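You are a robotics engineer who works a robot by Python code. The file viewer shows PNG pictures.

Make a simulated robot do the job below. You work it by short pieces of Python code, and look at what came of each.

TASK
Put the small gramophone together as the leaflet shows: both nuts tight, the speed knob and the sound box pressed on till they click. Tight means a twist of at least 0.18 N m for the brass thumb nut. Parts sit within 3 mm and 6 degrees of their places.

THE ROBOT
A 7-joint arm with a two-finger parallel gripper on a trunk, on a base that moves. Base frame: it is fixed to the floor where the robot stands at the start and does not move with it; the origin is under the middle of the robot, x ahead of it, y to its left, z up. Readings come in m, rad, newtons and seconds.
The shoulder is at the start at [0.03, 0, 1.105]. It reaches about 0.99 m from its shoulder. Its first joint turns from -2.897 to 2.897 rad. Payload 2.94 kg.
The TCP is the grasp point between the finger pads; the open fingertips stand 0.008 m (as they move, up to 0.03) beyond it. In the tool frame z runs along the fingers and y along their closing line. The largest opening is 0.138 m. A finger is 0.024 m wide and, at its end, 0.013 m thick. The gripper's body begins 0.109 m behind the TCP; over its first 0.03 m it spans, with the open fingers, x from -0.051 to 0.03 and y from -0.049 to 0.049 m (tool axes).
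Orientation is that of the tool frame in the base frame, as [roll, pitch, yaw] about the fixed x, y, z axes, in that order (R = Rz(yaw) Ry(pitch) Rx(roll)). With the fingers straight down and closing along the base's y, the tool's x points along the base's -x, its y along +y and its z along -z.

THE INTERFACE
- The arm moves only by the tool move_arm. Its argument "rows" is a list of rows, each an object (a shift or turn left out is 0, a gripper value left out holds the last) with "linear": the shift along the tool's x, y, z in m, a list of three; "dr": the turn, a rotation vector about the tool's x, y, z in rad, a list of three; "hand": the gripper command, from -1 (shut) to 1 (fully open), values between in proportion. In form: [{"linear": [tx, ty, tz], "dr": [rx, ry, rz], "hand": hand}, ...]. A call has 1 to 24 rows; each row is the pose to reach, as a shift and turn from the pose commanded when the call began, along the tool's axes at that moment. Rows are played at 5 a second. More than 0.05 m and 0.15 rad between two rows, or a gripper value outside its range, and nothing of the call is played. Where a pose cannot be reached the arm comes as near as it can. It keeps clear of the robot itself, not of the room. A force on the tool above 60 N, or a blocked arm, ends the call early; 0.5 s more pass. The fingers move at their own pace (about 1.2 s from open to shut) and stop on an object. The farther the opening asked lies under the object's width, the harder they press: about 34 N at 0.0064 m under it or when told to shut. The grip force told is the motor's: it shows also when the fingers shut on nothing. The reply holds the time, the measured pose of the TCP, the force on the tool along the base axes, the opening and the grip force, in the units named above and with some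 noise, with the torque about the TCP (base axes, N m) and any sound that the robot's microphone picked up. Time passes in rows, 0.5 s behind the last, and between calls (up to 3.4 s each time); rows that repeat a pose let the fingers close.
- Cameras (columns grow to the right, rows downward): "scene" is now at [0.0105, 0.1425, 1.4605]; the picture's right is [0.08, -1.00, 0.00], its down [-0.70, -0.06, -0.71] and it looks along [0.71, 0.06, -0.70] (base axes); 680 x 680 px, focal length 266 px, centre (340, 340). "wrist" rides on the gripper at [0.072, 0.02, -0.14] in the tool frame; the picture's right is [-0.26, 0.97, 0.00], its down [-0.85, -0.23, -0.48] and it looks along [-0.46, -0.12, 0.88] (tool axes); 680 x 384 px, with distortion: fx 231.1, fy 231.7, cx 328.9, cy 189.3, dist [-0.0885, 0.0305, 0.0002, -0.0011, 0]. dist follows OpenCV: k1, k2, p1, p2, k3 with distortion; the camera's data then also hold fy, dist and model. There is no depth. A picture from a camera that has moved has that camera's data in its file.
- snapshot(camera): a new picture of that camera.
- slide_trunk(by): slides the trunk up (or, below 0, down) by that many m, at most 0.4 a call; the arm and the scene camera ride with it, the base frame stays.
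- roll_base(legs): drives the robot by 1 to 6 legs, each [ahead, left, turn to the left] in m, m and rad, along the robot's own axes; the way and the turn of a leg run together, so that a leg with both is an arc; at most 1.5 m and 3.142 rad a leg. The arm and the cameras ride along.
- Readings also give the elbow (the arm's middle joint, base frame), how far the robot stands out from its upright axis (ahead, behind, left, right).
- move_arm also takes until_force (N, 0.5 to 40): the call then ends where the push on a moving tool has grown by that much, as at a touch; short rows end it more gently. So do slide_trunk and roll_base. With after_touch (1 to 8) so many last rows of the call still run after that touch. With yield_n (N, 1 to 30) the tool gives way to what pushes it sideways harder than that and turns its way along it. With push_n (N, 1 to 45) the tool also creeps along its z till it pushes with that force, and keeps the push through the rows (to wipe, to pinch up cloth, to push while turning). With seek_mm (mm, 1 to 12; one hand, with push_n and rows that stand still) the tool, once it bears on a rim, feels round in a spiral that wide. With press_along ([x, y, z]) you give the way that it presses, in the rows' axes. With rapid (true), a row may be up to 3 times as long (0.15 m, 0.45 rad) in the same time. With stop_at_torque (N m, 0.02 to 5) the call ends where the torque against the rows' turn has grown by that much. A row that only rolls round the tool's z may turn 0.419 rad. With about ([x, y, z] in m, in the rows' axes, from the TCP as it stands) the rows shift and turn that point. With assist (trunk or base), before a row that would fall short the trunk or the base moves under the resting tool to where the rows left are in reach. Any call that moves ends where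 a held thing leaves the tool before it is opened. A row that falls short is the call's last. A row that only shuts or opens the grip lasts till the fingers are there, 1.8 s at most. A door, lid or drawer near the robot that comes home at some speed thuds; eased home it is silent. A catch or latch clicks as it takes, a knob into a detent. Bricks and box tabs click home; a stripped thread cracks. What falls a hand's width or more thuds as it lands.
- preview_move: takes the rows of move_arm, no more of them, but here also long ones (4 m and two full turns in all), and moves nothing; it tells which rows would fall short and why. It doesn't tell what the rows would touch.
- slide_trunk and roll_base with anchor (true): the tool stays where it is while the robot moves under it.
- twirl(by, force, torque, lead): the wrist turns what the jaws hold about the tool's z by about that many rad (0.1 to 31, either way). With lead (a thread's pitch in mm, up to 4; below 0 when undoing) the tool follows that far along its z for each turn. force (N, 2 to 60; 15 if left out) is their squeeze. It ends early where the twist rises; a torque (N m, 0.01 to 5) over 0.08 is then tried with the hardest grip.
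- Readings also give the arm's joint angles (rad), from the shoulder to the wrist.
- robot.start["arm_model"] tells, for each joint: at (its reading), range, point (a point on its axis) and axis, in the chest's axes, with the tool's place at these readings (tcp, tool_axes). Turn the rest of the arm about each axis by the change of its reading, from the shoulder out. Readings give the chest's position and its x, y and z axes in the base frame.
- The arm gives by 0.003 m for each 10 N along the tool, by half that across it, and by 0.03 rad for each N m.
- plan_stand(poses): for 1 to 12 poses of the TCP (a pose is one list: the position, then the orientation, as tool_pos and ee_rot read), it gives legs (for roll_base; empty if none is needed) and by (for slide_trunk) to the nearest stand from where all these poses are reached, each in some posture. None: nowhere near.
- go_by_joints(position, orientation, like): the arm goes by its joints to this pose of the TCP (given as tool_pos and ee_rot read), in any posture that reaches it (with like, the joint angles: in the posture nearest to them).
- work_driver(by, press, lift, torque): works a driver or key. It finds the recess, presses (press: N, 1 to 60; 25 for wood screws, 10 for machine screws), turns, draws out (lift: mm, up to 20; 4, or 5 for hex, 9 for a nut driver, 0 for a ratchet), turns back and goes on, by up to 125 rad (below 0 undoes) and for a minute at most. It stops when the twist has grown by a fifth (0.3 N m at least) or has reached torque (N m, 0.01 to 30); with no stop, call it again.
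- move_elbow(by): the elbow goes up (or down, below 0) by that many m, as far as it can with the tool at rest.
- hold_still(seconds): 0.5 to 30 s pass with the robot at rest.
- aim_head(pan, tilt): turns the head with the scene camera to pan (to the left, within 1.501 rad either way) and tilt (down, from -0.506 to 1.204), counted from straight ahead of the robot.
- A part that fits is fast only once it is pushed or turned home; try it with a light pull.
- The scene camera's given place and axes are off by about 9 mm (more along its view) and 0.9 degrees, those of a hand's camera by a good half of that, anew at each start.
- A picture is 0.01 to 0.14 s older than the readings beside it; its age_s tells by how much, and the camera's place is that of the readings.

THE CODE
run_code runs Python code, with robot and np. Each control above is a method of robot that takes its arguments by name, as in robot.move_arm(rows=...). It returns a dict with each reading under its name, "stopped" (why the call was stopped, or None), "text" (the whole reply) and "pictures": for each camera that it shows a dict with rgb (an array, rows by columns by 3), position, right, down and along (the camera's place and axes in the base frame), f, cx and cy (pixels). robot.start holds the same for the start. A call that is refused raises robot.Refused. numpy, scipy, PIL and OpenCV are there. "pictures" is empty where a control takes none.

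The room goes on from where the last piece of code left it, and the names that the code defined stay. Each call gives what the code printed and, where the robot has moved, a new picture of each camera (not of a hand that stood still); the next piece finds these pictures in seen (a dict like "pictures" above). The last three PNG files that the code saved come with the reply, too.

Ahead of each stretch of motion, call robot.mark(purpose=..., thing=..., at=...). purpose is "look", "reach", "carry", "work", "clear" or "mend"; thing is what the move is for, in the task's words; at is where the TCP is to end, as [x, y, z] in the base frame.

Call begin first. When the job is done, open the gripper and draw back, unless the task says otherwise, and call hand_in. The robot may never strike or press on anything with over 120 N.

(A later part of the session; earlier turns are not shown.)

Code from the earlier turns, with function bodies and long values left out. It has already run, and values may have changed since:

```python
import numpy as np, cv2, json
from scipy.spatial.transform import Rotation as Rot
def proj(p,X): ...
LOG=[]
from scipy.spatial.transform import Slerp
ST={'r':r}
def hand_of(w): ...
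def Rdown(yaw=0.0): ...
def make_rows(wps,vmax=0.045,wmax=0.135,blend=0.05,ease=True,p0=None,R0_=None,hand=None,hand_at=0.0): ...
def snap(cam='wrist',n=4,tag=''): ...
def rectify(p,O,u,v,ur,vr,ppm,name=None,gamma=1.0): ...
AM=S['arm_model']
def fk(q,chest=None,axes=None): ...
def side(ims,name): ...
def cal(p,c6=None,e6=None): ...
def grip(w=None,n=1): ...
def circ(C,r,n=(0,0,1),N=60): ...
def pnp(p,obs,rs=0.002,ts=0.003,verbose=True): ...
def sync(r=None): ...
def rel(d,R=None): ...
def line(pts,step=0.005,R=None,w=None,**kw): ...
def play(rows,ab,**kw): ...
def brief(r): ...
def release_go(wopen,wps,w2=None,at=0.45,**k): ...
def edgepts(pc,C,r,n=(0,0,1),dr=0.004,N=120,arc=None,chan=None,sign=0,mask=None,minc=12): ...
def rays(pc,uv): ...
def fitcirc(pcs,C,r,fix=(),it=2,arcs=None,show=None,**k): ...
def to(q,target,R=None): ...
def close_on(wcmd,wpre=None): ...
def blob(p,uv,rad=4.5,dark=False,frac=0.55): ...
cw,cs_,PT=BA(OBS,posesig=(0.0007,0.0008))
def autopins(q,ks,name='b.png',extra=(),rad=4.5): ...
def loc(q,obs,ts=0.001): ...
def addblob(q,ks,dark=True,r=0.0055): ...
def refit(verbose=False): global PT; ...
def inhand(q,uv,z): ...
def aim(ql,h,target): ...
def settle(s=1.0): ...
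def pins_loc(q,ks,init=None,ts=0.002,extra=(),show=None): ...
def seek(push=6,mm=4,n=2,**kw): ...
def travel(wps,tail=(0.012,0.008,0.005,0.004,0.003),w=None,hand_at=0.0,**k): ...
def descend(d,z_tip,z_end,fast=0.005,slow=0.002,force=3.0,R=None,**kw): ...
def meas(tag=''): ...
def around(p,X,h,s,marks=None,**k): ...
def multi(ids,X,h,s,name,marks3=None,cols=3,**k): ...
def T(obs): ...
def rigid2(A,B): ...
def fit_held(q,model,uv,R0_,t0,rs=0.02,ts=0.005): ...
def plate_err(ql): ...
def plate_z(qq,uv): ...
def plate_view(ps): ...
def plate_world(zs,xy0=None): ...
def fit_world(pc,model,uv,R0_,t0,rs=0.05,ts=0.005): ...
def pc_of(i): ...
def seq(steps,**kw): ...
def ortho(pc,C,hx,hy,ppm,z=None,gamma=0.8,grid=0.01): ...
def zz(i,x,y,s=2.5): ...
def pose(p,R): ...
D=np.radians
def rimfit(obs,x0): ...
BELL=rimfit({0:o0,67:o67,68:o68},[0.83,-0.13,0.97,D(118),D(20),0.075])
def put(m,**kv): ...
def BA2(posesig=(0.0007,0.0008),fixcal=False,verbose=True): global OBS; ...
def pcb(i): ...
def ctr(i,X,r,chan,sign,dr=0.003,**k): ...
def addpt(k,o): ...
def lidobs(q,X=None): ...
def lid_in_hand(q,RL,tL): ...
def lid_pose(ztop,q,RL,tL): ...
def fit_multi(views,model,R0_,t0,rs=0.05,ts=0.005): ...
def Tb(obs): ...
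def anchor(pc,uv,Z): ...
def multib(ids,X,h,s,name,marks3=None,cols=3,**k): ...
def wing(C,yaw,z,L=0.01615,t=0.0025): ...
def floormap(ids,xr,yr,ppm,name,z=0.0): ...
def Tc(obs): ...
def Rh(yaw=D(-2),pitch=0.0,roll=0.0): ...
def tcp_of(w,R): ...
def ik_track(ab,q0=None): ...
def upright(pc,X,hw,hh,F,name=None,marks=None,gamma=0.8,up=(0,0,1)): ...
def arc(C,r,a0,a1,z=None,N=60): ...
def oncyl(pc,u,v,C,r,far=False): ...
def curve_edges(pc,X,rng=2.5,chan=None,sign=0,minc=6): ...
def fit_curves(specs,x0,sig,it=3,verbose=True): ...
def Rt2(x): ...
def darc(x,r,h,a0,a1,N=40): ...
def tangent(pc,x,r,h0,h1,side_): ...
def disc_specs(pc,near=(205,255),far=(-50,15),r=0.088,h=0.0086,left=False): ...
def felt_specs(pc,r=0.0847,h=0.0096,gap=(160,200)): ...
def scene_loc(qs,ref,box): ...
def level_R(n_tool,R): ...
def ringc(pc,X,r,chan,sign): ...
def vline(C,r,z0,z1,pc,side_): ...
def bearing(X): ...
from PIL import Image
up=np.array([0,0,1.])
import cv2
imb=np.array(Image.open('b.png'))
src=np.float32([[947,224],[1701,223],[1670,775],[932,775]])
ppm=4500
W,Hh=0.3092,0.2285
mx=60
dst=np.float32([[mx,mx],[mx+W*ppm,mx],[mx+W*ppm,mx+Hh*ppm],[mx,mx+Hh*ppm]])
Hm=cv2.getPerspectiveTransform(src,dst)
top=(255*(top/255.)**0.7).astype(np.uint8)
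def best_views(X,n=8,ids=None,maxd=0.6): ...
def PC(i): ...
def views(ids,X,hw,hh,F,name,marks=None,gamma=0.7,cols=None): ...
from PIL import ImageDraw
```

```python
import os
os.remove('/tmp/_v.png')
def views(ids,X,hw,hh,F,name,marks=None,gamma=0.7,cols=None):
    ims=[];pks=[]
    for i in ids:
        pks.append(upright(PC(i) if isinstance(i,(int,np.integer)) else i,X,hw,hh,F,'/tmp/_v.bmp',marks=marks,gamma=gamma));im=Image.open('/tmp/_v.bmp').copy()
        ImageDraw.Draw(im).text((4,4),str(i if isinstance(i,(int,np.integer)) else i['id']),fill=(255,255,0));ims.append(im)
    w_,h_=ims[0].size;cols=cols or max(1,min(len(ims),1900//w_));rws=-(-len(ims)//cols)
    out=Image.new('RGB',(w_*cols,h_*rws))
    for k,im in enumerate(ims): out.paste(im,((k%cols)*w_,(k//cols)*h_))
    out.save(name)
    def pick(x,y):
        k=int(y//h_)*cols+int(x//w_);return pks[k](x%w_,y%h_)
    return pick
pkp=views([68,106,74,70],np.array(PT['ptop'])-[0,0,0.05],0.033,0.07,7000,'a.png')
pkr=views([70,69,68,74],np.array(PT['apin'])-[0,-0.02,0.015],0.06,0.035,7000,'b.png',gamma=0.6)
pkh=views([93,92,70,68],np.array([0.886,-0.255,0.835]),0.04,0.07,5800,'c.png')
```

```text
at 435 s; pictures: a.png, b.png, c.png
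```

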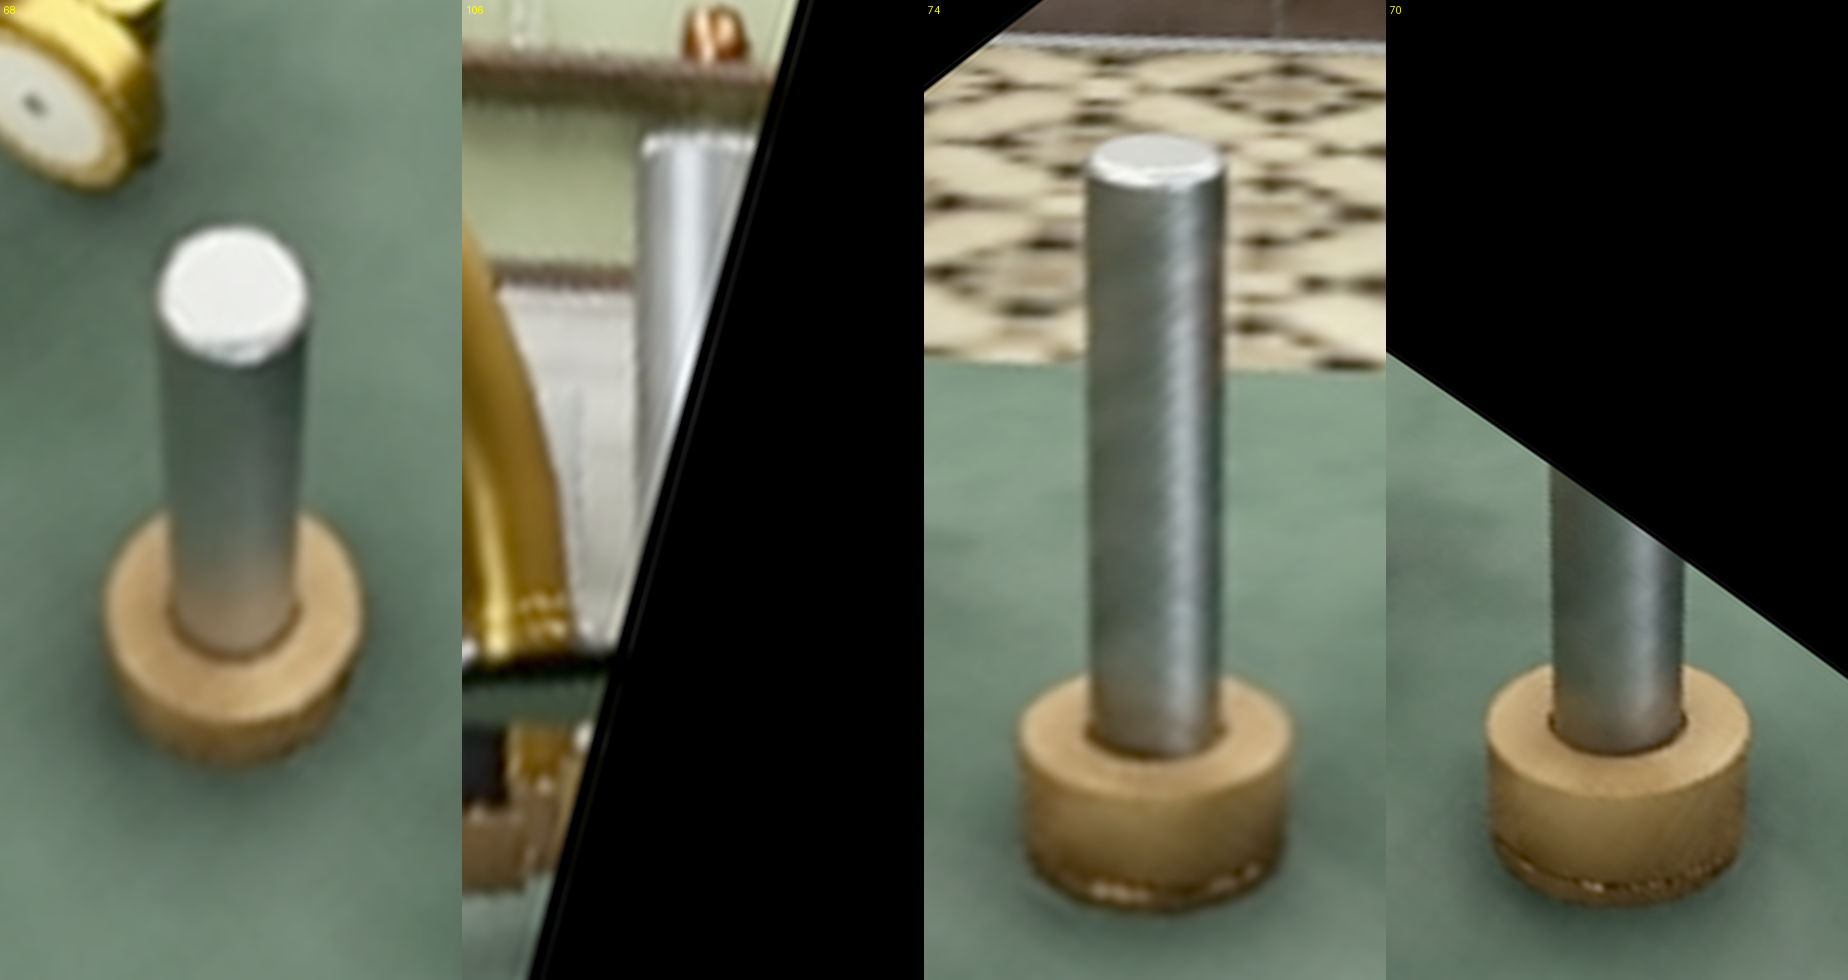

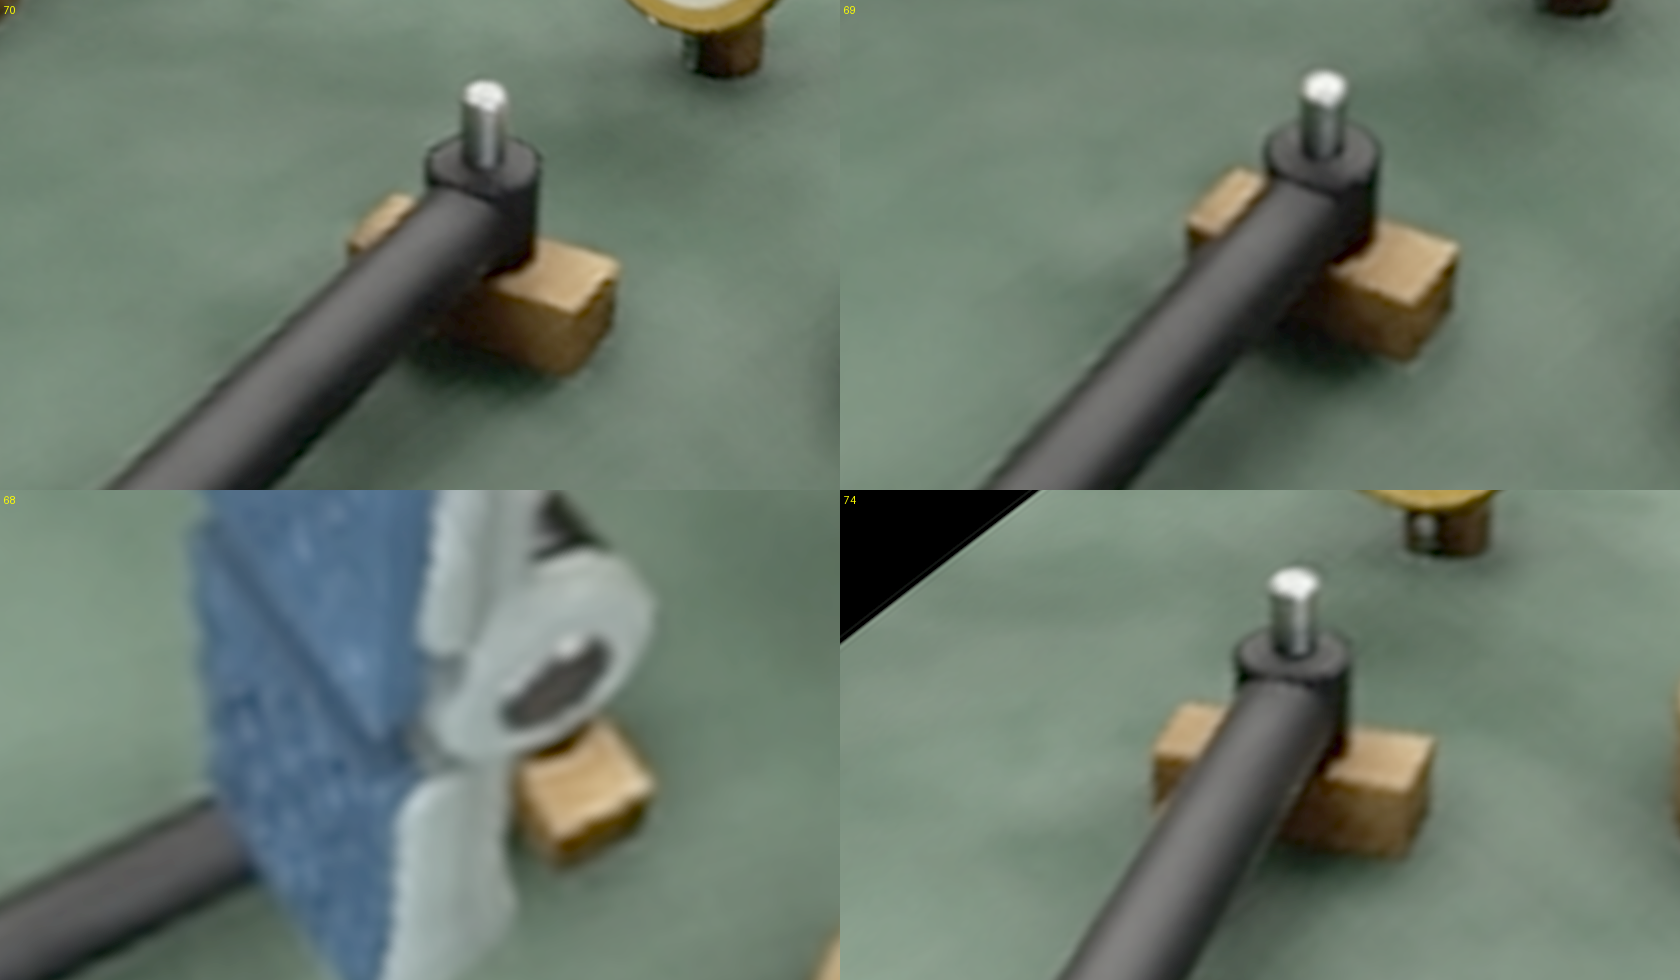

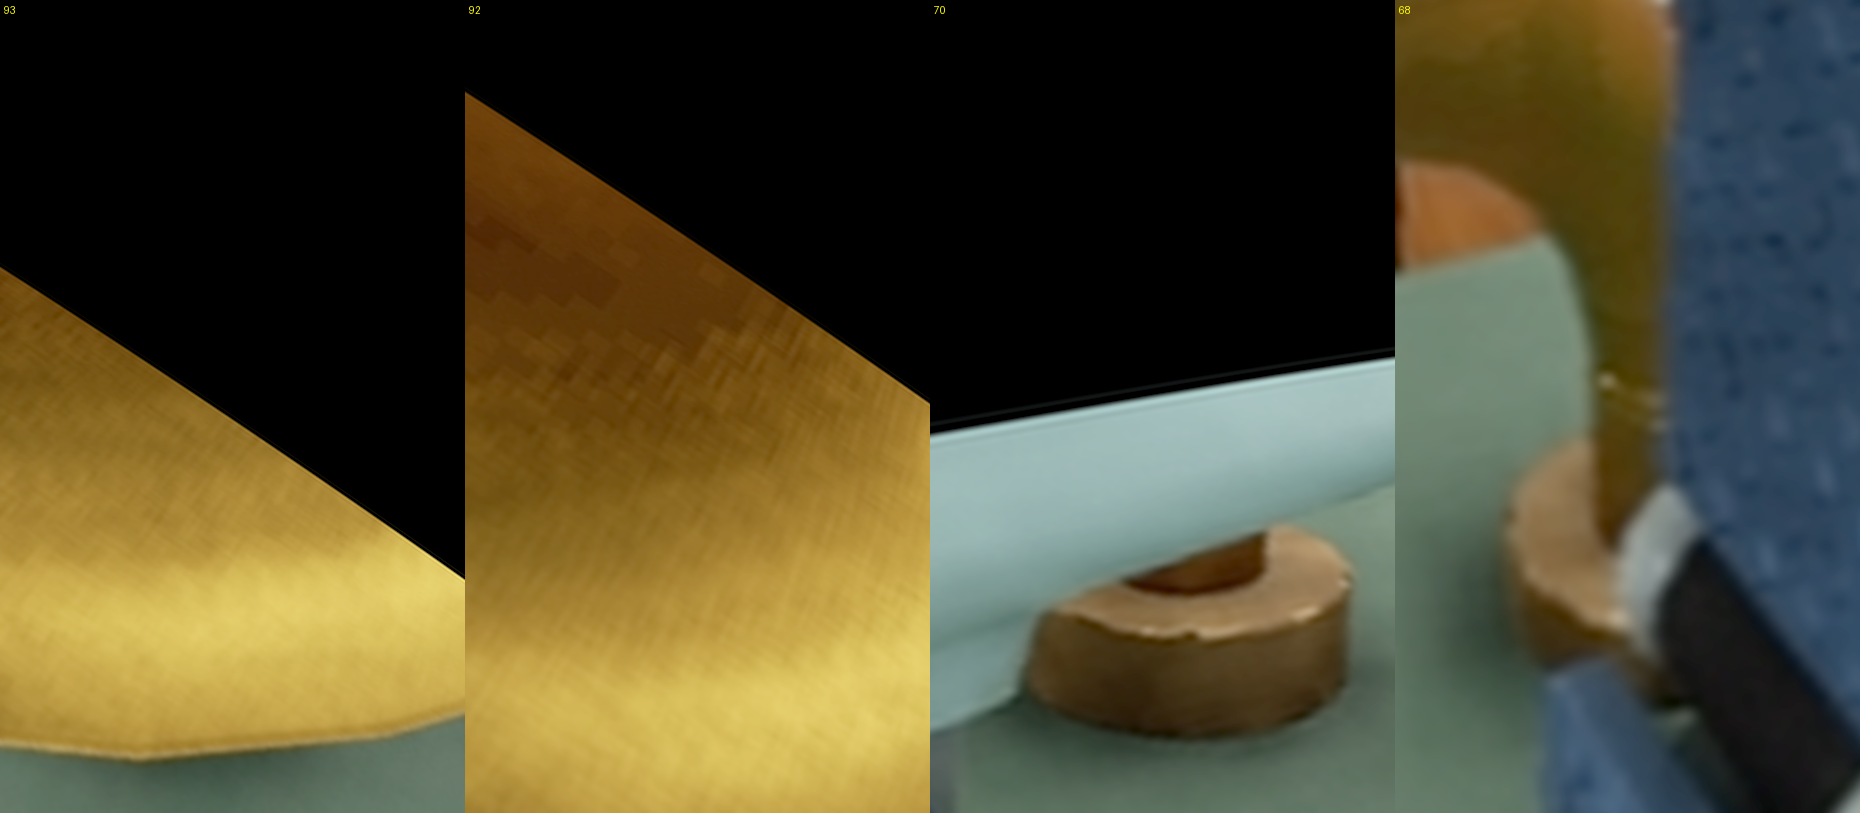

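```python
HF=np.array([0.886,-0.264,0.78]);hd=np.array([np.cos(D(98)),np.sin(D(98)),0])
ims=[]
for i in (117,108,105):
    im=Image.fromarray(rectify(PC(i),HF,-hd,up,(-0.19,0.05),(-0.01,0.30),2600,gamma=0.7));d=ImageDraw.Draw(im)
    for z in np.arange(0,0.3,0.05): d.line([0,(0.30-z)*2600,15,(0.30-z)*2600],fill=(255,0,255));d.text((18,(0.30-z)*2600-5),'%.2f'%(0.78+z),fill=(255,0,255))
    d.line([0.19*2600,0,0.19*2600,im.size[1]],fill=(255,0,255))
    ims.append(im)
side(ims,'a.png')
print(BELL)
print([ (k,ST['r'][k]) for k in ST['r'] if k not in('pictures','text')])
print(np.array(AM['range']))
```

```text
[ 0.871  -0.1502  0.9702  1.7052  0.4698  0.0897]
[('stopped', None), ('t', 435.2), ('tool_pos', [0.4096, 0.2635, 0.904]), ('ee_rot', [-1.568, 0.003, -1.612]), ('ft_force', [0.1, -0.4, 0.0]), ('torque', [0.02, 0.02, 0.0]), ('gripper_width', 0.0077), ('grip_force', 0.0), ('joint angles', [-0.166, 1.276, 0.688, 1.988, 0.37, -1.88, -2.154]), ('elbow', [0.2025, 0.0748, 1.1802]), ("joints allow a turn about the tool's z of", [6.109, -2.269]), ('trunk travel left (down, up)', [-0.325, 0.129]), ('robot x, y, heading', [-0.1696, -0.0104, 0.014]), ('stands out', [0.609, 0.283, 0.334, 0.283]), ('chest position', [-0.1682, -0.0112, 1.1029]), ('chest axes', [[0.9999, 0.0107, -0.0001], [-0.0107, 0.9999, 0.0], [0.0001, 0.0, 1.0]]), ('head pan, tilt', [0.082, 0.777])]
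[[-2.8623  2.8623]
 [-1.4661  2.0595]
 [-2.5656  2.5656]
 [ 0.0349  2.5656]
 [-2.8623  2.8623]
 [-2.0071  2.0071]
 [-3.002   3.002 ]]
at 435 s; pictures: a.png
```

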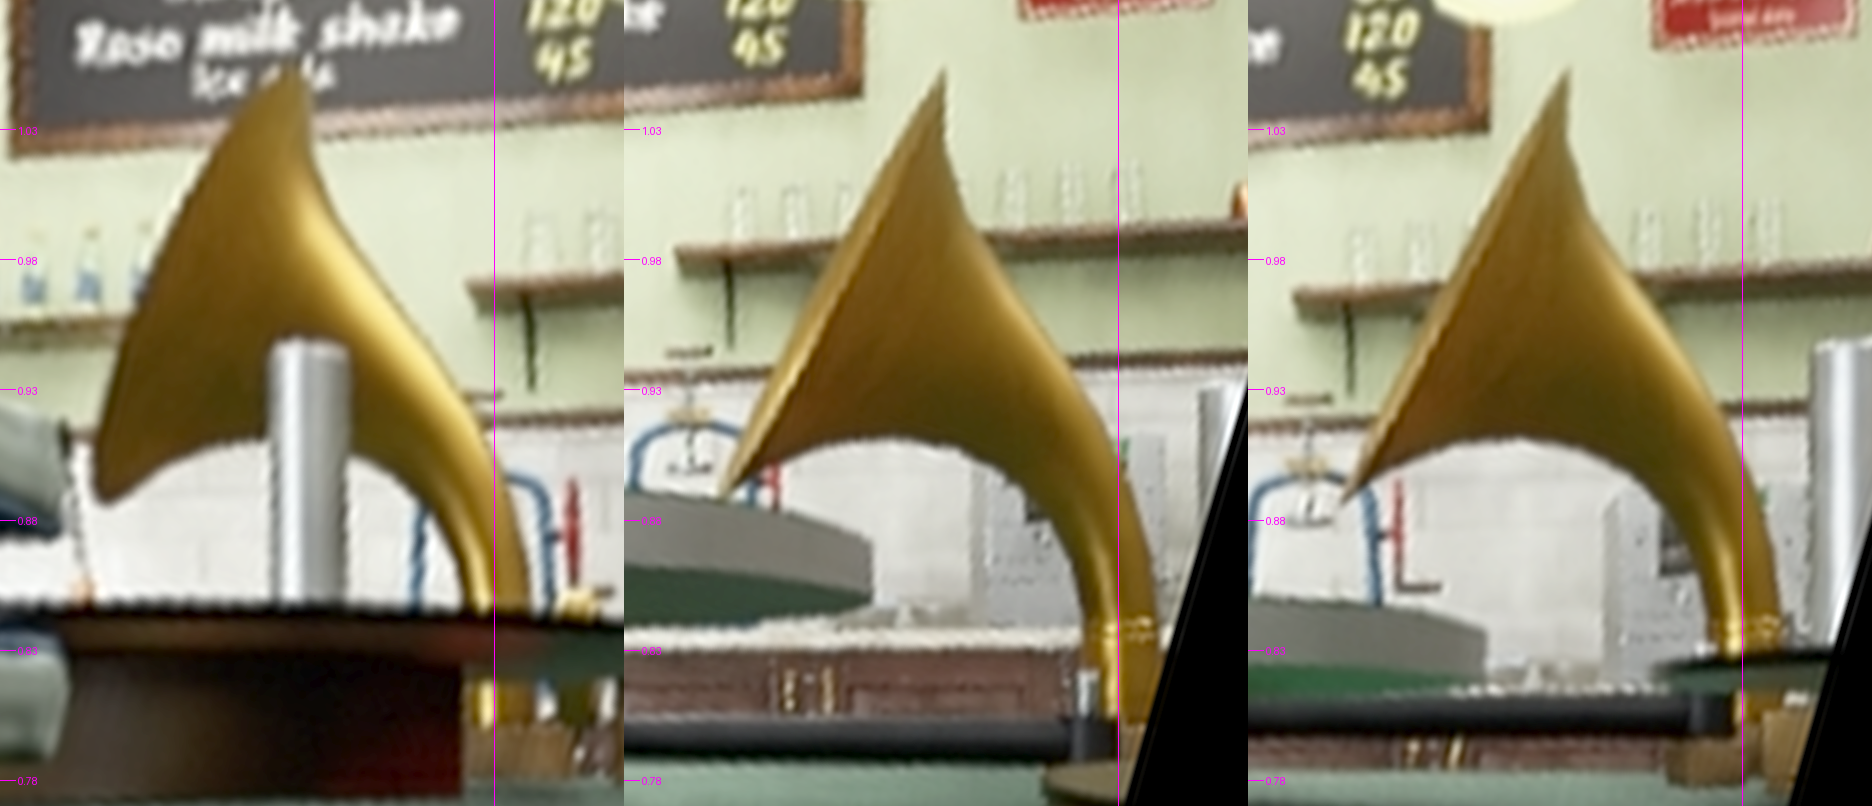

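```python
def Rp(yaw,pitch):  # hand pitched down by 'pitch' from level, heading yaw, camera underneath / on the robot's side
    return Rot.from_euler('z',yaw).as_matrix()@Rot.from_euler('y',-(np.pi/2-pitch)).as_matrix()@Rdown(0)
print(np.round(Rp(0,D(35)),3))
chain=[((0.652,-0.236,0.97),Rdown(D(0))),((0.652,-0.236,0.895),Rdown(D(0))),((0.64,-0.07,1.06),Rdown(D(20))),((0.625,0.092,1.03),Rdown(D(45))),((0.625,0.092,0.985),Rdown(D(45))),
 ((0.735,-0.06,0.93),Rdown(D(88))),((0.735,-0.06,0.83),Rdown(D(88))),((0.625,0.092,1.03),Rdown(D(-2))),((0.625,0.092,0.94),Rdown(D(-2))),
 ((0.725,-0.307,0.84),Rdown(D(-2))),((0.467,0.105,0.96),Rdown(D(-2))),
 ((0.75,-0.28,0.92),Rp(D(8),D(40))),((0.886,-0.264,0.84),Rp(D(8),D(40))),((0.83,-0.2,1.02),Rp(D(12),D(40))),((0.61,0.086,1.03),Rp(D(23),D(40))),((0.61,0.086,0.98),Rp(D(23),D(40)))]
def track_chain(chain,dbase,q0):
    out=[];qj=np.array(q0,float);prev=None
    for p,R in chain:
        p=np.array(p)-np.r_[dbase,0]
        if prev is None: ab_=[(p,R)]*3
        else:
            sl=Slerp([0,1],Rot.from_matrix([prev[1],R]));ab_=[(prev[0]+(p-prev[0])*t,sl(t).as_matrix()) for t in np.linspace(0,1,7)[1:]]
        res=ik_track(ab_,qj);qj=res[-1,:7];out.append(np.r_[qj,res[:,7].max()]);prev=(p,R)
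    return np.array(out)
np.set_printoptions(linewidth=160,suppress=True,precision=3)
for base in [(0.10,-0.22),(0.10,-0.12)]:
    db=np.array(base)-[-0.1696,-0.0104]
    print(base);print(track_chain(chain,db,[0.0,0.5,0.0,1.6,0,1.0,0]))
```

```text
[[-0.574  0.     0.819]
 [ 0.     1.     0.   ]
 [-0.819  0.    -0.574]]
(0.1, -0.22)
[[ 0.034  0.513 -0.008  1.62   0.005  1.008 -0.033  0.   ]
 [ 0.035  0.622 -0.008  1.68   0.006  0.839 -0.034  0.   ]
 [-0.195  0.454  0.116  1.445 -0.054  1.245 -0.022  0.   ]
 [-0.411  0.641  0.237  1.242 -0.147  1.275 -0.129  0.   ]
 [-0.411  0.677  0.231  1.313 -0.156  1.169 -0.121  0.   ]
 [-0.061  0.87   0.35   1.154 -0.29   1.164 -1.115  0.   ]
 [-0.073  1.005  0.32   1.2   -0.324  0.985 -1.093  0.   ]
 [-0.536  0.631  0.029  1.242 -0.018  1.269  0.61   0.   ]
 [-0.536  0.715  0.027  1.364 -0.021  1.063  0.613  0.   ]
 [ 0.154  0.898 -0.003  1.335  0.003  0.908 -0.112  0.   ]
 [-0.696  0.399  0.077  1.839 -0.038  0.905  0.837  0.   ]
 [ 0.376  0.583  0.181  2.069 -0.566 -0.382  0.224  0.   ]
 [ 0.275  0.987  0.192  1.528 -0.552 -0.228  0.225  0.   ]
 [ 0.43   0.568  0.489  1.765 -0.605  0.018  0.278  0.   ]
 [-1.299  0.274 -0.714  2.215  0.338 -0.138 -0.061  0.   ]
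 [-1.108  0.37  -0.508  2.249  0.234 -0.284  0.063  0.   ]]
(0.1, -0.12)
[[ 0.203  0.545 -0.036  1.568  0.022  1.029 -0.234  0.   ]
 [ 0.205  0.651 -0.033  1.628  0.026  0.863 -0.238  0.   ]
 [-0.022  0.399  0.088  1.528 -0.037  1.217 -0.222  0.   ]
 [-0.236  0.502  0.227  1.468 -0.118  1.185 -0.294  0.   ]
 [-0.239  0.546  0.221  1.532 -0.13   1.077 -0.284  0.   ]
 [ 0.102  0.813  0.329  1.256 -0.265  1.114 -1.278  0.   ]
 [ 0.086  0.953  0.296  1.3   -0.301  0.932 -1.253  0.   ]
 [-0.392  0.494  0.005  1.468 -0.003  1.18   0.443  0.   ]
 [-0.392  0.593  0.005  1.58  -0.004  0.968  0.444  0.   ]
 [ 0.298  0.958 -0.031  1.214  0.031  0.97  -0.287  0.   ]
 [-0.521  0.253  0.068  2.059 -0.023  0.83   0.647  0.   ]
 [ 1.084  0.822  0.824  1.956 -0.058 -0.142 -0.73   0.   ]
 [ 0.702  1.129  0.614  1.428 -0.009 -0.05  -0.739  0.   ]
 [ 0.755  0.657  0.689  1.708  0.098  0.104 -0.639  0.   ]
 [ 0.423  0.145  0.865  2.375  0.479 -0.231 -0.524  0.   ]
 [ 0.355  0.324  0.822  2.412  0.466 -0.429 -0.579  0.   ]]
at 435 s; pictures: none, as the robot has not moved
```

```python
BASE4=np.array([0.10,-0.20]);b_now=np.array(ST['r']['robot x, y, heading'])
db=BASE4-b_now[:2]
PTOP=np.array(PT['ptop'])
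hov=np.r_[PTOP[:2]-db,0.985];Rt_=Rdown(D(15))
qs=np.array(ST['r']['joint angles'])
for seed in ([0.03,0.5,0,1.6,0,1.0,0],[0.3,0.6,0.5,1.6,-0.3,1.0,-0.5]):
    qt=ik_track([(hov,Rt_)]*4,seed)[-1];print('target',qt)
    for t in np.linspace(0,1,11):
        P,Rk=fk(qs+(qt[:7]-qs)*t);tip=P[-1]+Rk[:,2]*0.03;cam=P[-1]+Rk@[0.1,0.018,-0.1416]
        print(round(t,1),'tip',tip,'z axis',Rk[:,2],'cam',cam)
```

```text
target [ 0.116  0.499  0.052  1.597 -0.029  1.047 -0.307  0.   ]
0.0 tip [0.439 0.264 0.904] z axis [ 0.999 -0.039  0.002] cam [0.263 0.171 0.885]
0.1 tip [0.479 0.281 0.885] z axis [ 0.991  0.08  -0.107] cam [0.313 0.172 0.869]
0.2 tip [0.511 0.289 0.869] z axis [ 0.958  0.183 -0.223] cam [0.353 0.168 0.859]
0.3 tip [0.533 0.286 0.856] z axis [ 0.901  0.261 -0.347] cam [0.38  0.159 0.857]
0.4 tip [0.545 0.27  0.847] z axis [ 0.823  0.307 -0.477] cam [0.395 0.14  0.863]
0.5 tip [0.547 0.24  0.842] z axis [ 0.727  0.316 -0.609] cam [0.398 0.113 0.879]
0.6 tip [0.538 0.196 0.843] z axis [ 0.614  0.29  -0.734] cam [0.39  0.079 0.907]
0.7 tip [0.518 0.142 0.854] z axis [ 0.485  0.234 -0.843] cam [0.372 0.042 0.946]
0.8 tip [0.486 0.08  0.875] z axis [ 0.338  0.157 -0.928] cam [0.347 0.004 0.997]
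0.9 tip [0.44  0.015 0.909] z axis [ 0.176  0.073 -0.982] cam [ 0.315 -0.029  1.058]
1.0 tip [ 0.383 -0.046  0.955] z axis [ 0. -0. -1.] cam [ 0.282 -0.054  1.127]
target [ 0.35   0.524  0.373  1.597 -0.21   1.061 -0.17   0.   ]
0.0 tip [0.439 0.264 0.904] z axis [ 0.999 -0.039  0.002] cam [0.263 0.171 0.885]
0.1 tip [0.481 0.285 0.892] z axis [ 0.991  0.087 -0.102] cam [0.316 0.176 0.871]
0.2 tip [0.514 0.299 0.885] z axis [ 0.956  0.208 -0.206] cam [0.356 0.178 0.865]
0.3 tip [0.535 0.303 0.879] z axis [ 0.897  0.31  -0.315] cam [0.383 0.175 0.866]
0.4 tip [0.546 0.295 0.875] z axis [ 0.816  0.381 -0.434] cam [0.398 0.161 0.874]
0.5 tip [0.546 0.27  0.871] z axis [ 0.718  0.413 -0.561] cam [0.4   0.136 0.891]
0.6 tip [0.536 0.229 0.871] z axis [ 0.604  0.399 -0.69 ] cam [0.39  0.102 0.918]
0.7 tip [0.516 0.173 0.875] z axis [ 0.477  0.34  -0.81 ] cam [0.372 0.061 0.955]
0.8 tip [0.484 0.105 0.889] z axis [ 0.335  0.244 -0.91 ] cam [0.346 0.017 1.003]
0.9 tip [0.44  0.03  0.915] z axis [ 0.176  0.124 -0.977] cam [ 0.315 -0.023  1.061]
1.0 tip [ 0.383 -0.046  0.955] z axis [ 0.  0. -1.] cam [ 0.282 -0.054  1.127]
at 435 s; pictures: none, as the robot has not moved
```

```python
mid=np.array([0.37,0.06,1.03]);Rmid=Rot.from_euler('z',D(6)).as_matrix()@Rh(0,D(40),D(-25))
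print(Rmid)
wps=[(np.array([0.392,0.235,0.965]),Rh(D(0),D(10),D(-5)),0.05),(mid,Rmid)]
rows,ab=make_rows(wps,vmax=0.049,hand=hand_of(0.034))
print(len(rows),robot.preview_move(rows=rows)['text'])
tr=ik_track(ab);print(tr)
qm=tr[-1,:7]
for seed in ([0.2,0.6,0.3,1.6,-0.2,1.0,-0.5],):
    qt=ik_track([(hov,Rt_)]*4,seed)[-1];print('target',qt)
    for t in np.linspace(0,1,11):
        P,Rk=fk(qm+(qt[:7]-qm)*t);tip=P[-1]+Rk[:,2]*0.03;cam=P[-1]+Rk@[0.1,0.018,-0.1416]
        print(round(t,1),'tip',tip,'z axis',Rk[:,2],'cam',cam)
```

```text
[[ 0.365 -0.535  0.762]
 [-0.873 -0.481  0.08 ]
 [ 0.324 -0.694 -0.643]]
9 every row is in reach
[[-0.125  1.207  0.716  2.064  0.4   -1.838 -2.183  0.   ]
 [-0.041  1.074  0.788  2.185  0.478 -1.739 -2.243  0.   ]
 [ 0.083  0.921  0.858  2.302  0.547 -1.579 -2.312  0.   ]
 [ 0.221  0.777  0.914  2.383  0.587 -1.381 -2.385  0.   ]
 [ 0.382  0.621  0.972  2.437  0.62  -1.139 -2.46   0.   ]
 [ 0.554  0.456  1.026  2.456  0.648 -0.86  -2.537  0.   ]
 [ 0.722  0.293  1.061  2.442  0.659 -0.561 -2.608  0.   ]
 [ 0.815  0.194  1.06   2.416  0.653 -0.362 -2.651  0.   ]
 [ 0.849  0.149  1.048  2.399  0.649 -0.267 -2.674  0.   ]]
target [ 0.234  0.506  0.212  1.597 -0.118  1.051 -0.24   0.   ]
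0.0 tip [0.393 0.062 1.011] z axis [ 0.762  0.08  -0.643] cam [ 0.289 -0.047  1.141]
0.1 tip [0.405 0.08  1.01 ] z axis [ 0.719  0.161 -0.676] cam [ 0.302 -0.048  1.124]
0.2 tip [0.413 0.091 1.008] z axis [ 0.665  0.225 -0.712] cam [ 0.309 -0.047  1.109]
0.3 tip [0.417 0.095 1.003] z axis [ 0.602  0.27  -0.751] cam [ 0.312 -0.047  1.096]
0.4 tip [0.419 0.093 0.996] z axis [ 0.531  0.295 -0.794] cam [ 0.31  -0.047  1.087]
0.5 tip [0.418 0.084 0.987] z axis [ 0.453  0.299 -0.84 ] cam [ 0.305 -0.05   1.082]
0.6 tip [0.415 0.068 0.977] z axis [ 0.369  0.28  -0.886] cam [ 0.298 -0.053  1.083]
0.7 tip [0.409 0.047 0.967] z axis [ 0.28   0.24  -0.929] cam [ 0.29  -0.056  1.089]
0.8 tip [0.402 0.02  0.959] z axis [ 0.188  0.178 -0.966] cam [ 0.284 -0.058  1.099]
0.9 tip [ 0.393 -0.011  0.954] z axis [ 0.095  0.097 -0.991] cam [ 0.28  -0.058  1.112]
1.0 tip [ 0.383 -0.046  0.955] z axis [ 0.  0. -1.] cam [ 0.282 -0.054  1.127]
at 435 s; pictures: scene, wrist
```

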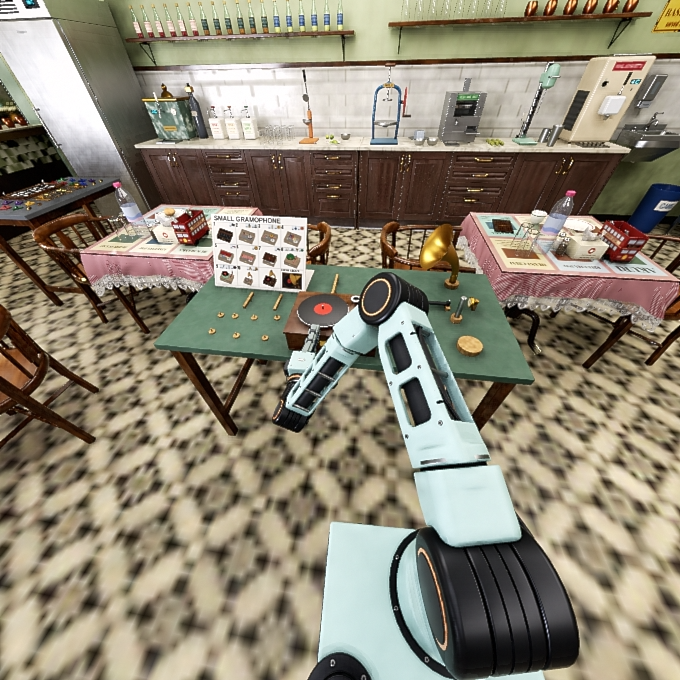

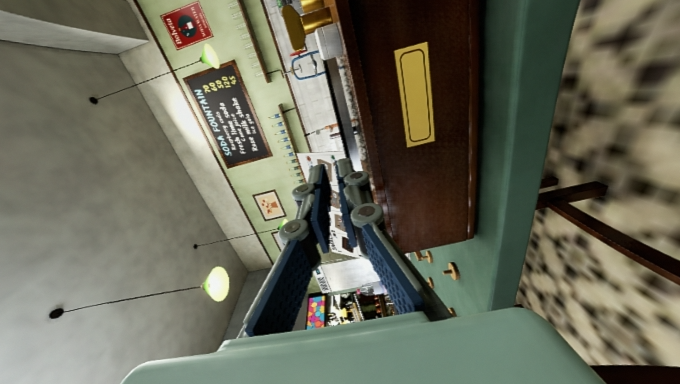

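```python
mid=np.array([0.37,0.08,1.01]);Rmid=Rh(D(4),D(32))
Rt_=Rdown(D(88))
wps=[(np.array([0.392,0.24,0.96]),Rh(D(0),D(9)),0.05),(mid,Rmid)]
rows,ab=make_rows(wps,vmax=0.049,hand=hand_of(0.034))
print(len(rows),robot.preview_move(rows=rows)['text'])
tr=ik_track(ab);print(tr[-3:])
qm=tr[-1,:7]
for seed in ([0.2,0.6,0.3,1.6,-0.2,1.0,-1.5],):
    qt=ik_track([(hov,Rt_)]*4,seed)[-1];print('target',qt)
    for t in np.linspace(0,1,11):
        P,Rk=fk(qm+(qt[:7]-qm)*t);tip=P[-1]+Rk[:,2]*0.03;cam=P[-1]+Rk@[0.1,0.018,-0.1416]
        print(round(t,1),'tip',tip,'z axis',Rk[:,2],'cam',cam)
```

```text
7 every row is in reach
[[ 0.571  0.608  1.091  2.479  0.633 -1.075 -2.282  0.   ]
 [ 0.744  0.492  1.161  2.491  0.653 -0.859 -2.302  0.   ]
 [ 0.835  0.433  1.196  2.489  0.657 -0.745 -2.31   0.   ]]
target [ 0.28   0.512  0.275  1.597 -0.154  1.054 -1.487  0.   ]
0.0 tip [0.395 0.082 0.994] z axis [ 0.846  0.059 -0.53 ] cam [ 0.248 -0.029  1.07 ]
0.1 tip [0.413 0.107 0.986] z axis [ 0.804  0.161 -0.573] cam [ 0.277 -0.019  1.06 ]
0.2 tip [0.426 0.125 0.978] z axis [ 0.747  0.246 -0.617] cam [ 0.303 -0.014  1.053]
0.3 tip [0.433 0.135 0.97 ] z axis [ 0.678  0.31  -0.666] cam [ 0.324 -0.013  1.048]
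0.4 tip [0.437 0.135 0.961] z axis [ 0.599  0.349 -0.721] cam [ 0.341 -0.018  1.045]
0.5 tip [0.436 0.127 0.951] z axis [ 0.51   0.361 -0.781] cam [ 0.354 -0.029  1.046]
0.6 tip [0.431 0.108 0.942] z axis [ 0.415  0.343 -0.843] cam [ 0.363 -0.045  1.05 ]
0.7 tip [0.423 0.08  0.936] z axis [ 0.315  0.294 -0.902] cam [ 0.368 -0.067  1.059]
0.8 tip [0.412 0.044 0.935] z axis [ 0.212  0.218 -0.953] cam [ 0.369 -0.092  1.074]
0.9 tip [0.399 0.001 0.94 ] z axis [ 0.107  0.117 -0.987] cam [ 0.367 -0.119  1.097]
1.0 tip [ 0.383 -0.046  0.955] z axis [-0. -0. -1.] cam [ 0.361 -0.145  1.127]
at 435 s; pictures: scene, wrist
```

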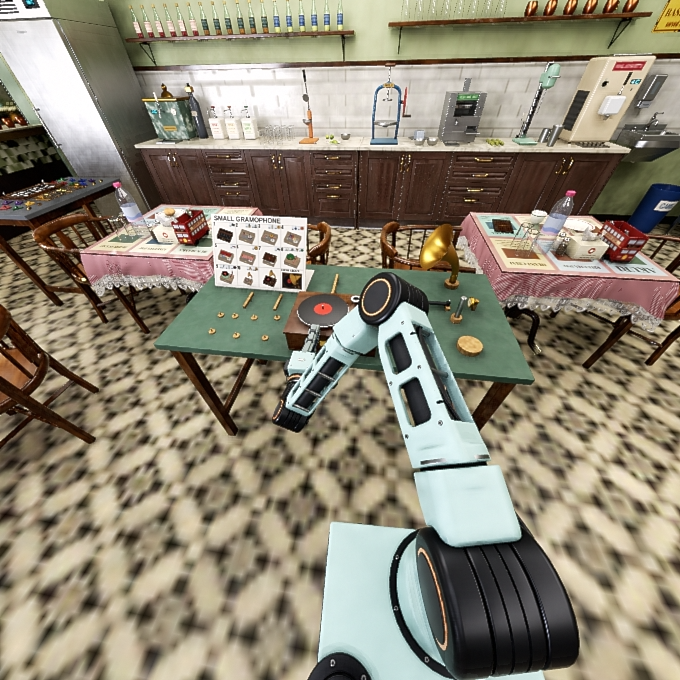

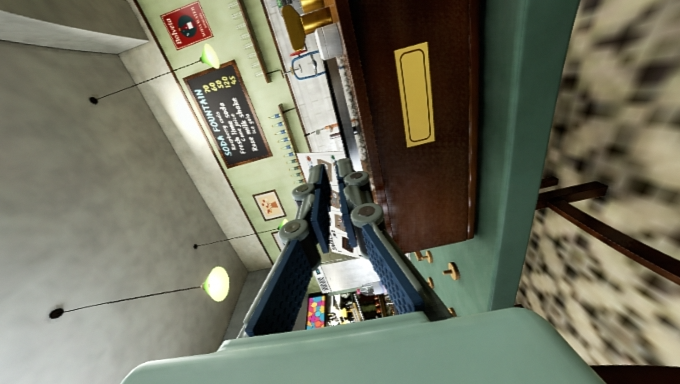

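```python
robot.mark(purpose="reach",thing="steel post",at=[PTOP[0],PTOP[1],0.985])
rows,ab=make_rows(wps,vmax=0.049,hand=hand_of(0.034),hand_at=0.3)
r=play(rows,ab)
qm=np.array(r['joint angles'])
tips=[]
for t in np.linspace(0,1,21):
    P,Rk=fk(qm+(qt[:7]-qm)*t);tips.append(P[-1]+Rk[:,2]*0.03)
tips=np.array(tips);print('min z',tips[:,2].min(),'max x',tips[:,0].max())
assert tips[:,2].min()>0.925
r=robot.go_by_joints(position=hov.tolist(),orientation=Rot.from_matrix(Rt_).as_euler('xyz').tolist(),like=qt[:7].tolist());ST['r']=r;brief(r);sync()
```

```text
tool_pos=[0.3679, 0.0805, 1.007] | ee_rot=[-2.128, 0.001, -1.499] | ft_force=[0.6, 0.5, 0.9] | torque=[-0.01, -0.01, 0.01] | gripper_width=0.034 | grip_force=0.0 | joint angles=[0.831, 0.445, 1.194, 2.498, 0.648, -0.761, -2.306]
min z 0.9331032399865941 max x 0.4351323130925577
Traceback (most recent call last):
  File "code203", line 11, in <module>
    r=robot.go_by_joints(position=hov.tolist(),orientation=Rot.from_matrix(Rt_).as_euler('xyz').tolist(),like=qt[:7].tolist());ST['r']=r;brief(r);sync()
Refused: it found no way there; nothing moved
at 437 s; pictures: scene, wrist
```

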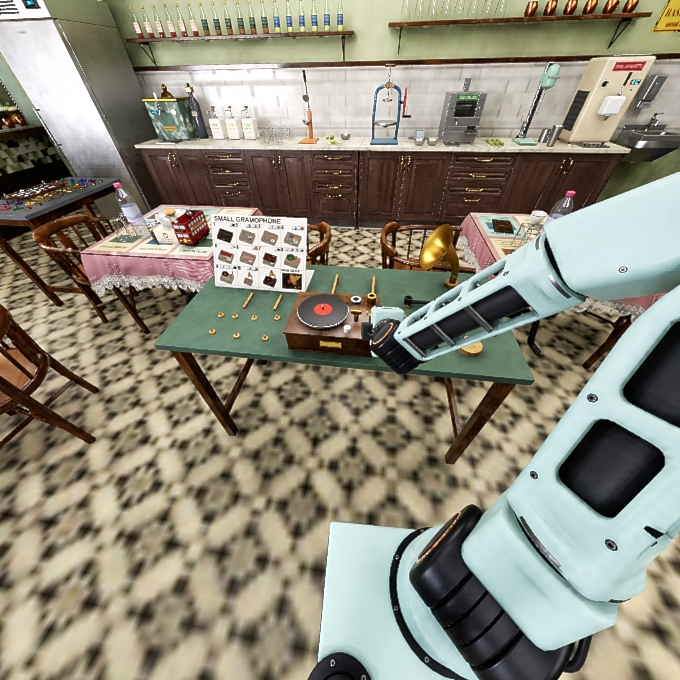

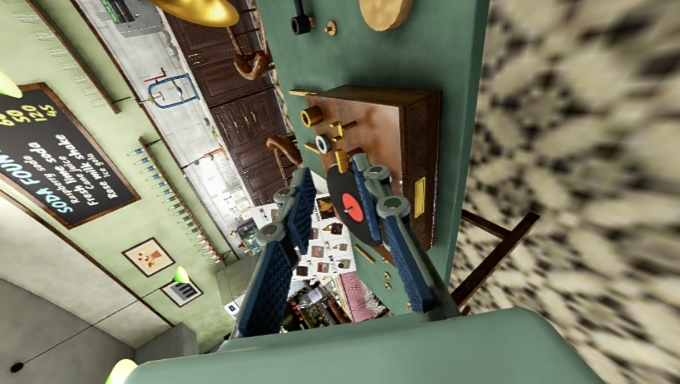

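```python
q=meas('mid');print(q['id'])
cands=[]
for seed in ([0.5,0.6,0.6,1.6,-0.4,1.0,-1.4],[0.7,0.7,0.9,1.6,-0.6,1.1,-1.3],[0.9,0.8,1.2,1.6,-0.8,1.2,-1.2]):
    for zz_ in (0.985,1.01):
        h_=np.r_[hov[:2],zz_]
        qt=ik_track([(h_,Rt_)]*4,seed)[-1]
        tips=[]
        for t in np.linspace(0,1,21):
            P,Rk=fk(qm+(qt[:7]-qm)*t);tips.append(P[-1]+Rk[:,2]*0.03)
        tips=np.array(tips);print(zz_,qt,'min z',tips[:,2].min().round(3),'max x',tips[:,0].max().round(3),'max y',tips[:,1].max().round(3))
        cands.append((h_,qt[:7]))
rows,ab=make_rows([(hov,Rt_)],vmax=0.049)
print(len(rows),robot.preview_move(rows=rows)['text']);print(ik_track(ab))
```

```text
pic 126 at [0.369 0.08  1.008] | minus old cmd: pic [-1.9 -0.9 -2. ] read [-2.1  0.5 -3. ] fk [-2.9  0.  -2.6] rot [0.6 0.3 2.4] tilt [845.7  61.5]
126
0.985 [ 0.505  0.567  0.597  1.597 -0.348  1.086 -1.343  0.   ] min z 0.944 max x 0.431 max y 0.16
1.01 [ 0.513  0.54   0.61   1.563 -0.33   1.143 -1.357  0.   ] min z 0.962 max x 0.433 max y 0.161
0.985 [ 0.687  0.664  0.889  1.597 -0.552  1.15  -1.196  0.   ] min z 0.949 max x 0.422 max y 0.187
1.01 [ 0.697  0.637  0.909  1.563 -0.527  1.203 -1.215  0.   ] min z 0.969 max x 0.423 max y 0.189
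0.985 [ 0.816  0.804  1.149  1.597 -0.764  1.253 -1.053  0.   ] min z 0.952 max x 0.411 max y 0.218
1.01 [ 0.824  0.778  1.175  1.563 -0.736  1.302 -1.073  0.   ] min z 0.974 max x 0.412 max y 0.22
10 every row is in reach
[[ 0.86   0.401  1.196  2.469  0.707 -0.656 -2.345  0.   ]
 [ 0.869  0.322  1.149  2.41   0.857 -0.463 -2.46   0.   ]
 [ 0.712  0.224  0.909  2.323  1.249 -0.236 -2.813  0.   ]
 [ 1.115  0.751  1.527  2.225  1.578 -0.781 -3.002  0.319]
 [ 1.079  1.132  1.71   2.116  1.573 -1.213 -3.002  0.497]
 [ 1.012  1.341  1.819  1.999  1.572 -1.495 -3.002  0.627]
 [ 0.943  1.467  1.899  1.874  1.571 -1.702 -3.002  0.731]
 [ 0.877  1.541  1.956  1.74   1.571 -1.864 -3.002  0.815]
 [ 0.836  1.571  1.983  1.646  1.571 -1.953 -3.002  0.863]
 [ 0.816  1.582  1.993  1.598  1.571 -1.993 -3.002  0.885]]
at 437 s; pictures: scene, wrist
```

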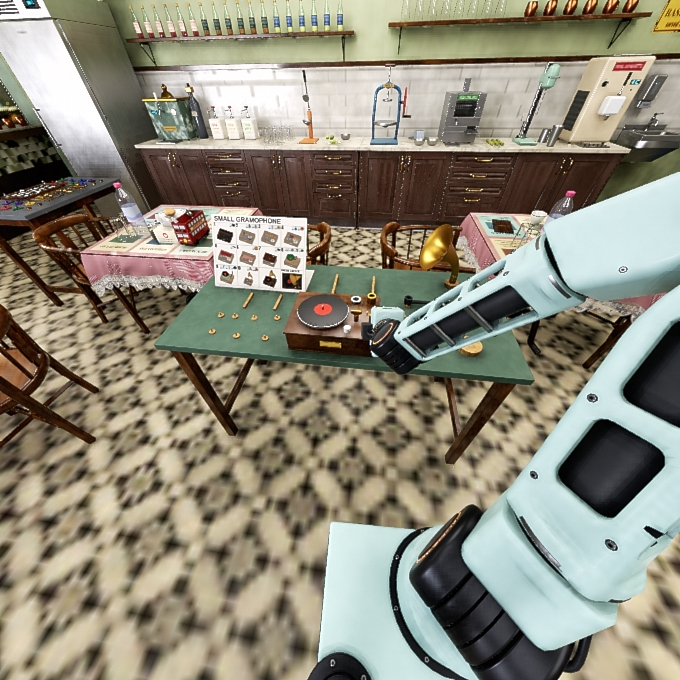

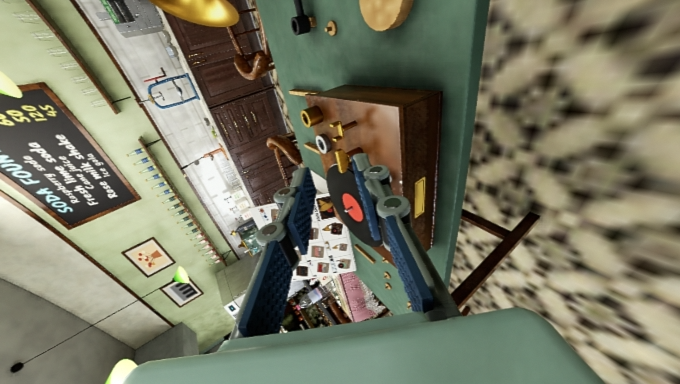

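```python
for h_,ql_ in [cands[0],cands[1],cands[2],cands[3]]:
    try:
        r=robot.go_by_joints(position=[float(x) for x in h_],orientation=Rot.from_matrix(Rt_).as_euler('xyz').tolist(),like=ql_.tolist());ST['r']=r;brief(r);sync();print('went',h_,ql_);break
    except robot.Refused as e: print('refused',h_,ql_,e)
```

```text
tool_pos=[0.3829, -0.0471, 0.9858] | ee_rot=[-3.137, 0.002, -1.605] | ft_force=[-1.0, -0.6, 0.2] | torque=[-0.03, -0.04, 0.0] | gripper_width=0.034 | grip_force=0.1 | joint angles=[0.49, 0.562, 0.572, 1.6, -0.333, 1.075, -1.354]
went [ 0.383 -0.046  0.985] [ 0.505  0.567  0.597  1.597 -0.348  1.086 -1.343]
at 440 s; pictures: scene, wrist
```

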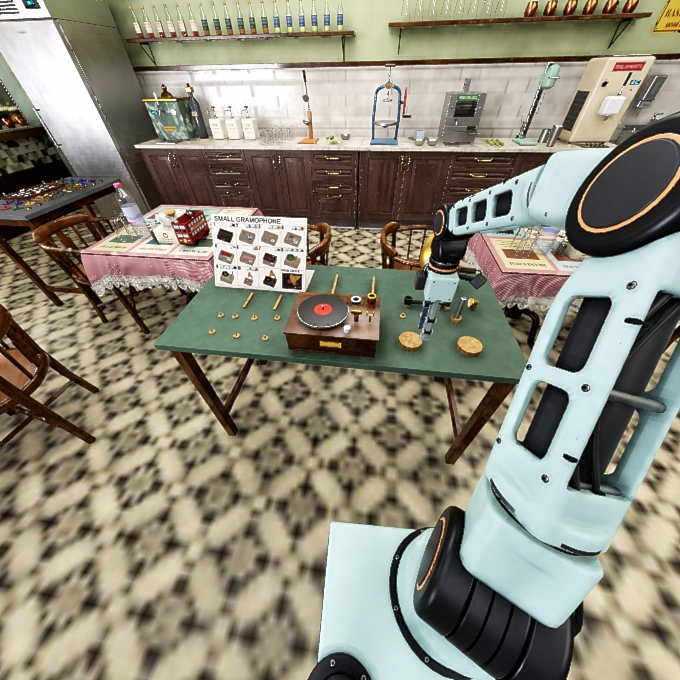

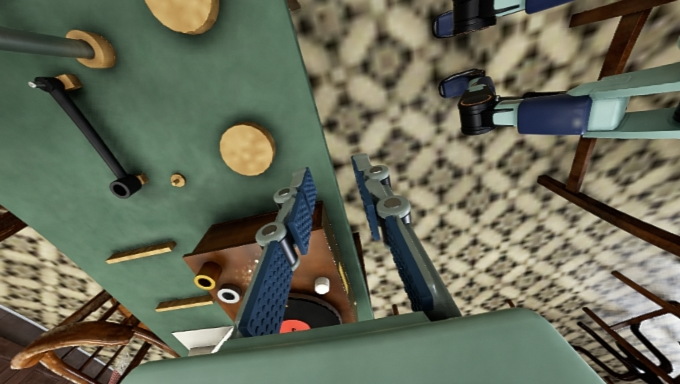

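```python
q=meas('down-before-roll');print(q['id'])
bx,by,bh=ST['r']['robot x, y, heading'];dv=BASE4-[bx,by]
leg=[float(dv[0]*np.cos(bh)+dv[1]*np.sin(bh)),float(-dv[0]*np.sin(bh)+dv[1]*np.cos(bh)),0.0];print(leg)
r=robot.roll_base(legs=[leg]);ST['r']=r;brief(r);print(r['robot x, y, heading']);sync()
q=meas('post-hover');print(q['id'])
s_=snap('scene',6,'stand4');print(len(LOG)-1)
Image.fromarray(q['rgb']).resize((1700,960),Image.LANCZOS).save('a.png')
```

```text
pic 127 at [ 0.383 -0.047  0.985] | minus old cmd: pic [ 0.8 -0.1 -0.1] read [-0.8  0.1  0.1] fk [-0.9  0.9 -1.1] rot [0. 0. 0.] tilt [3.1 1.3]
127
[0.2669192663410872, -0.19335569620762608, 0.0]
tool_pos=[0.6548, -0.2374, 0.9849] | ee_rot=[-3.137, 0.002, -1.603] | ft_force=[0.3, 0.2, 0.2] | torque=[0.0, -0.05, -0.02] | gripper_width=0.034 | grip_force=0.2 | joint angles=[0.489, 0.562, 0.572, 1.599, -0.333, 1.075, -1.354]
[0.1024, -0.2046, 0.011]
pic 128 at [ 0.655 -0.238  0.984] | minus old cmd: pic [ 0.4 -0.8 -0.7] read [-0.4  0.8  0.7] fk [-1.3  0.4  0.9] rot [0. 0. 0.] tilt [1.4 0.1]
128
129
at 442 s; pictures: scene, wrist, a.png
```

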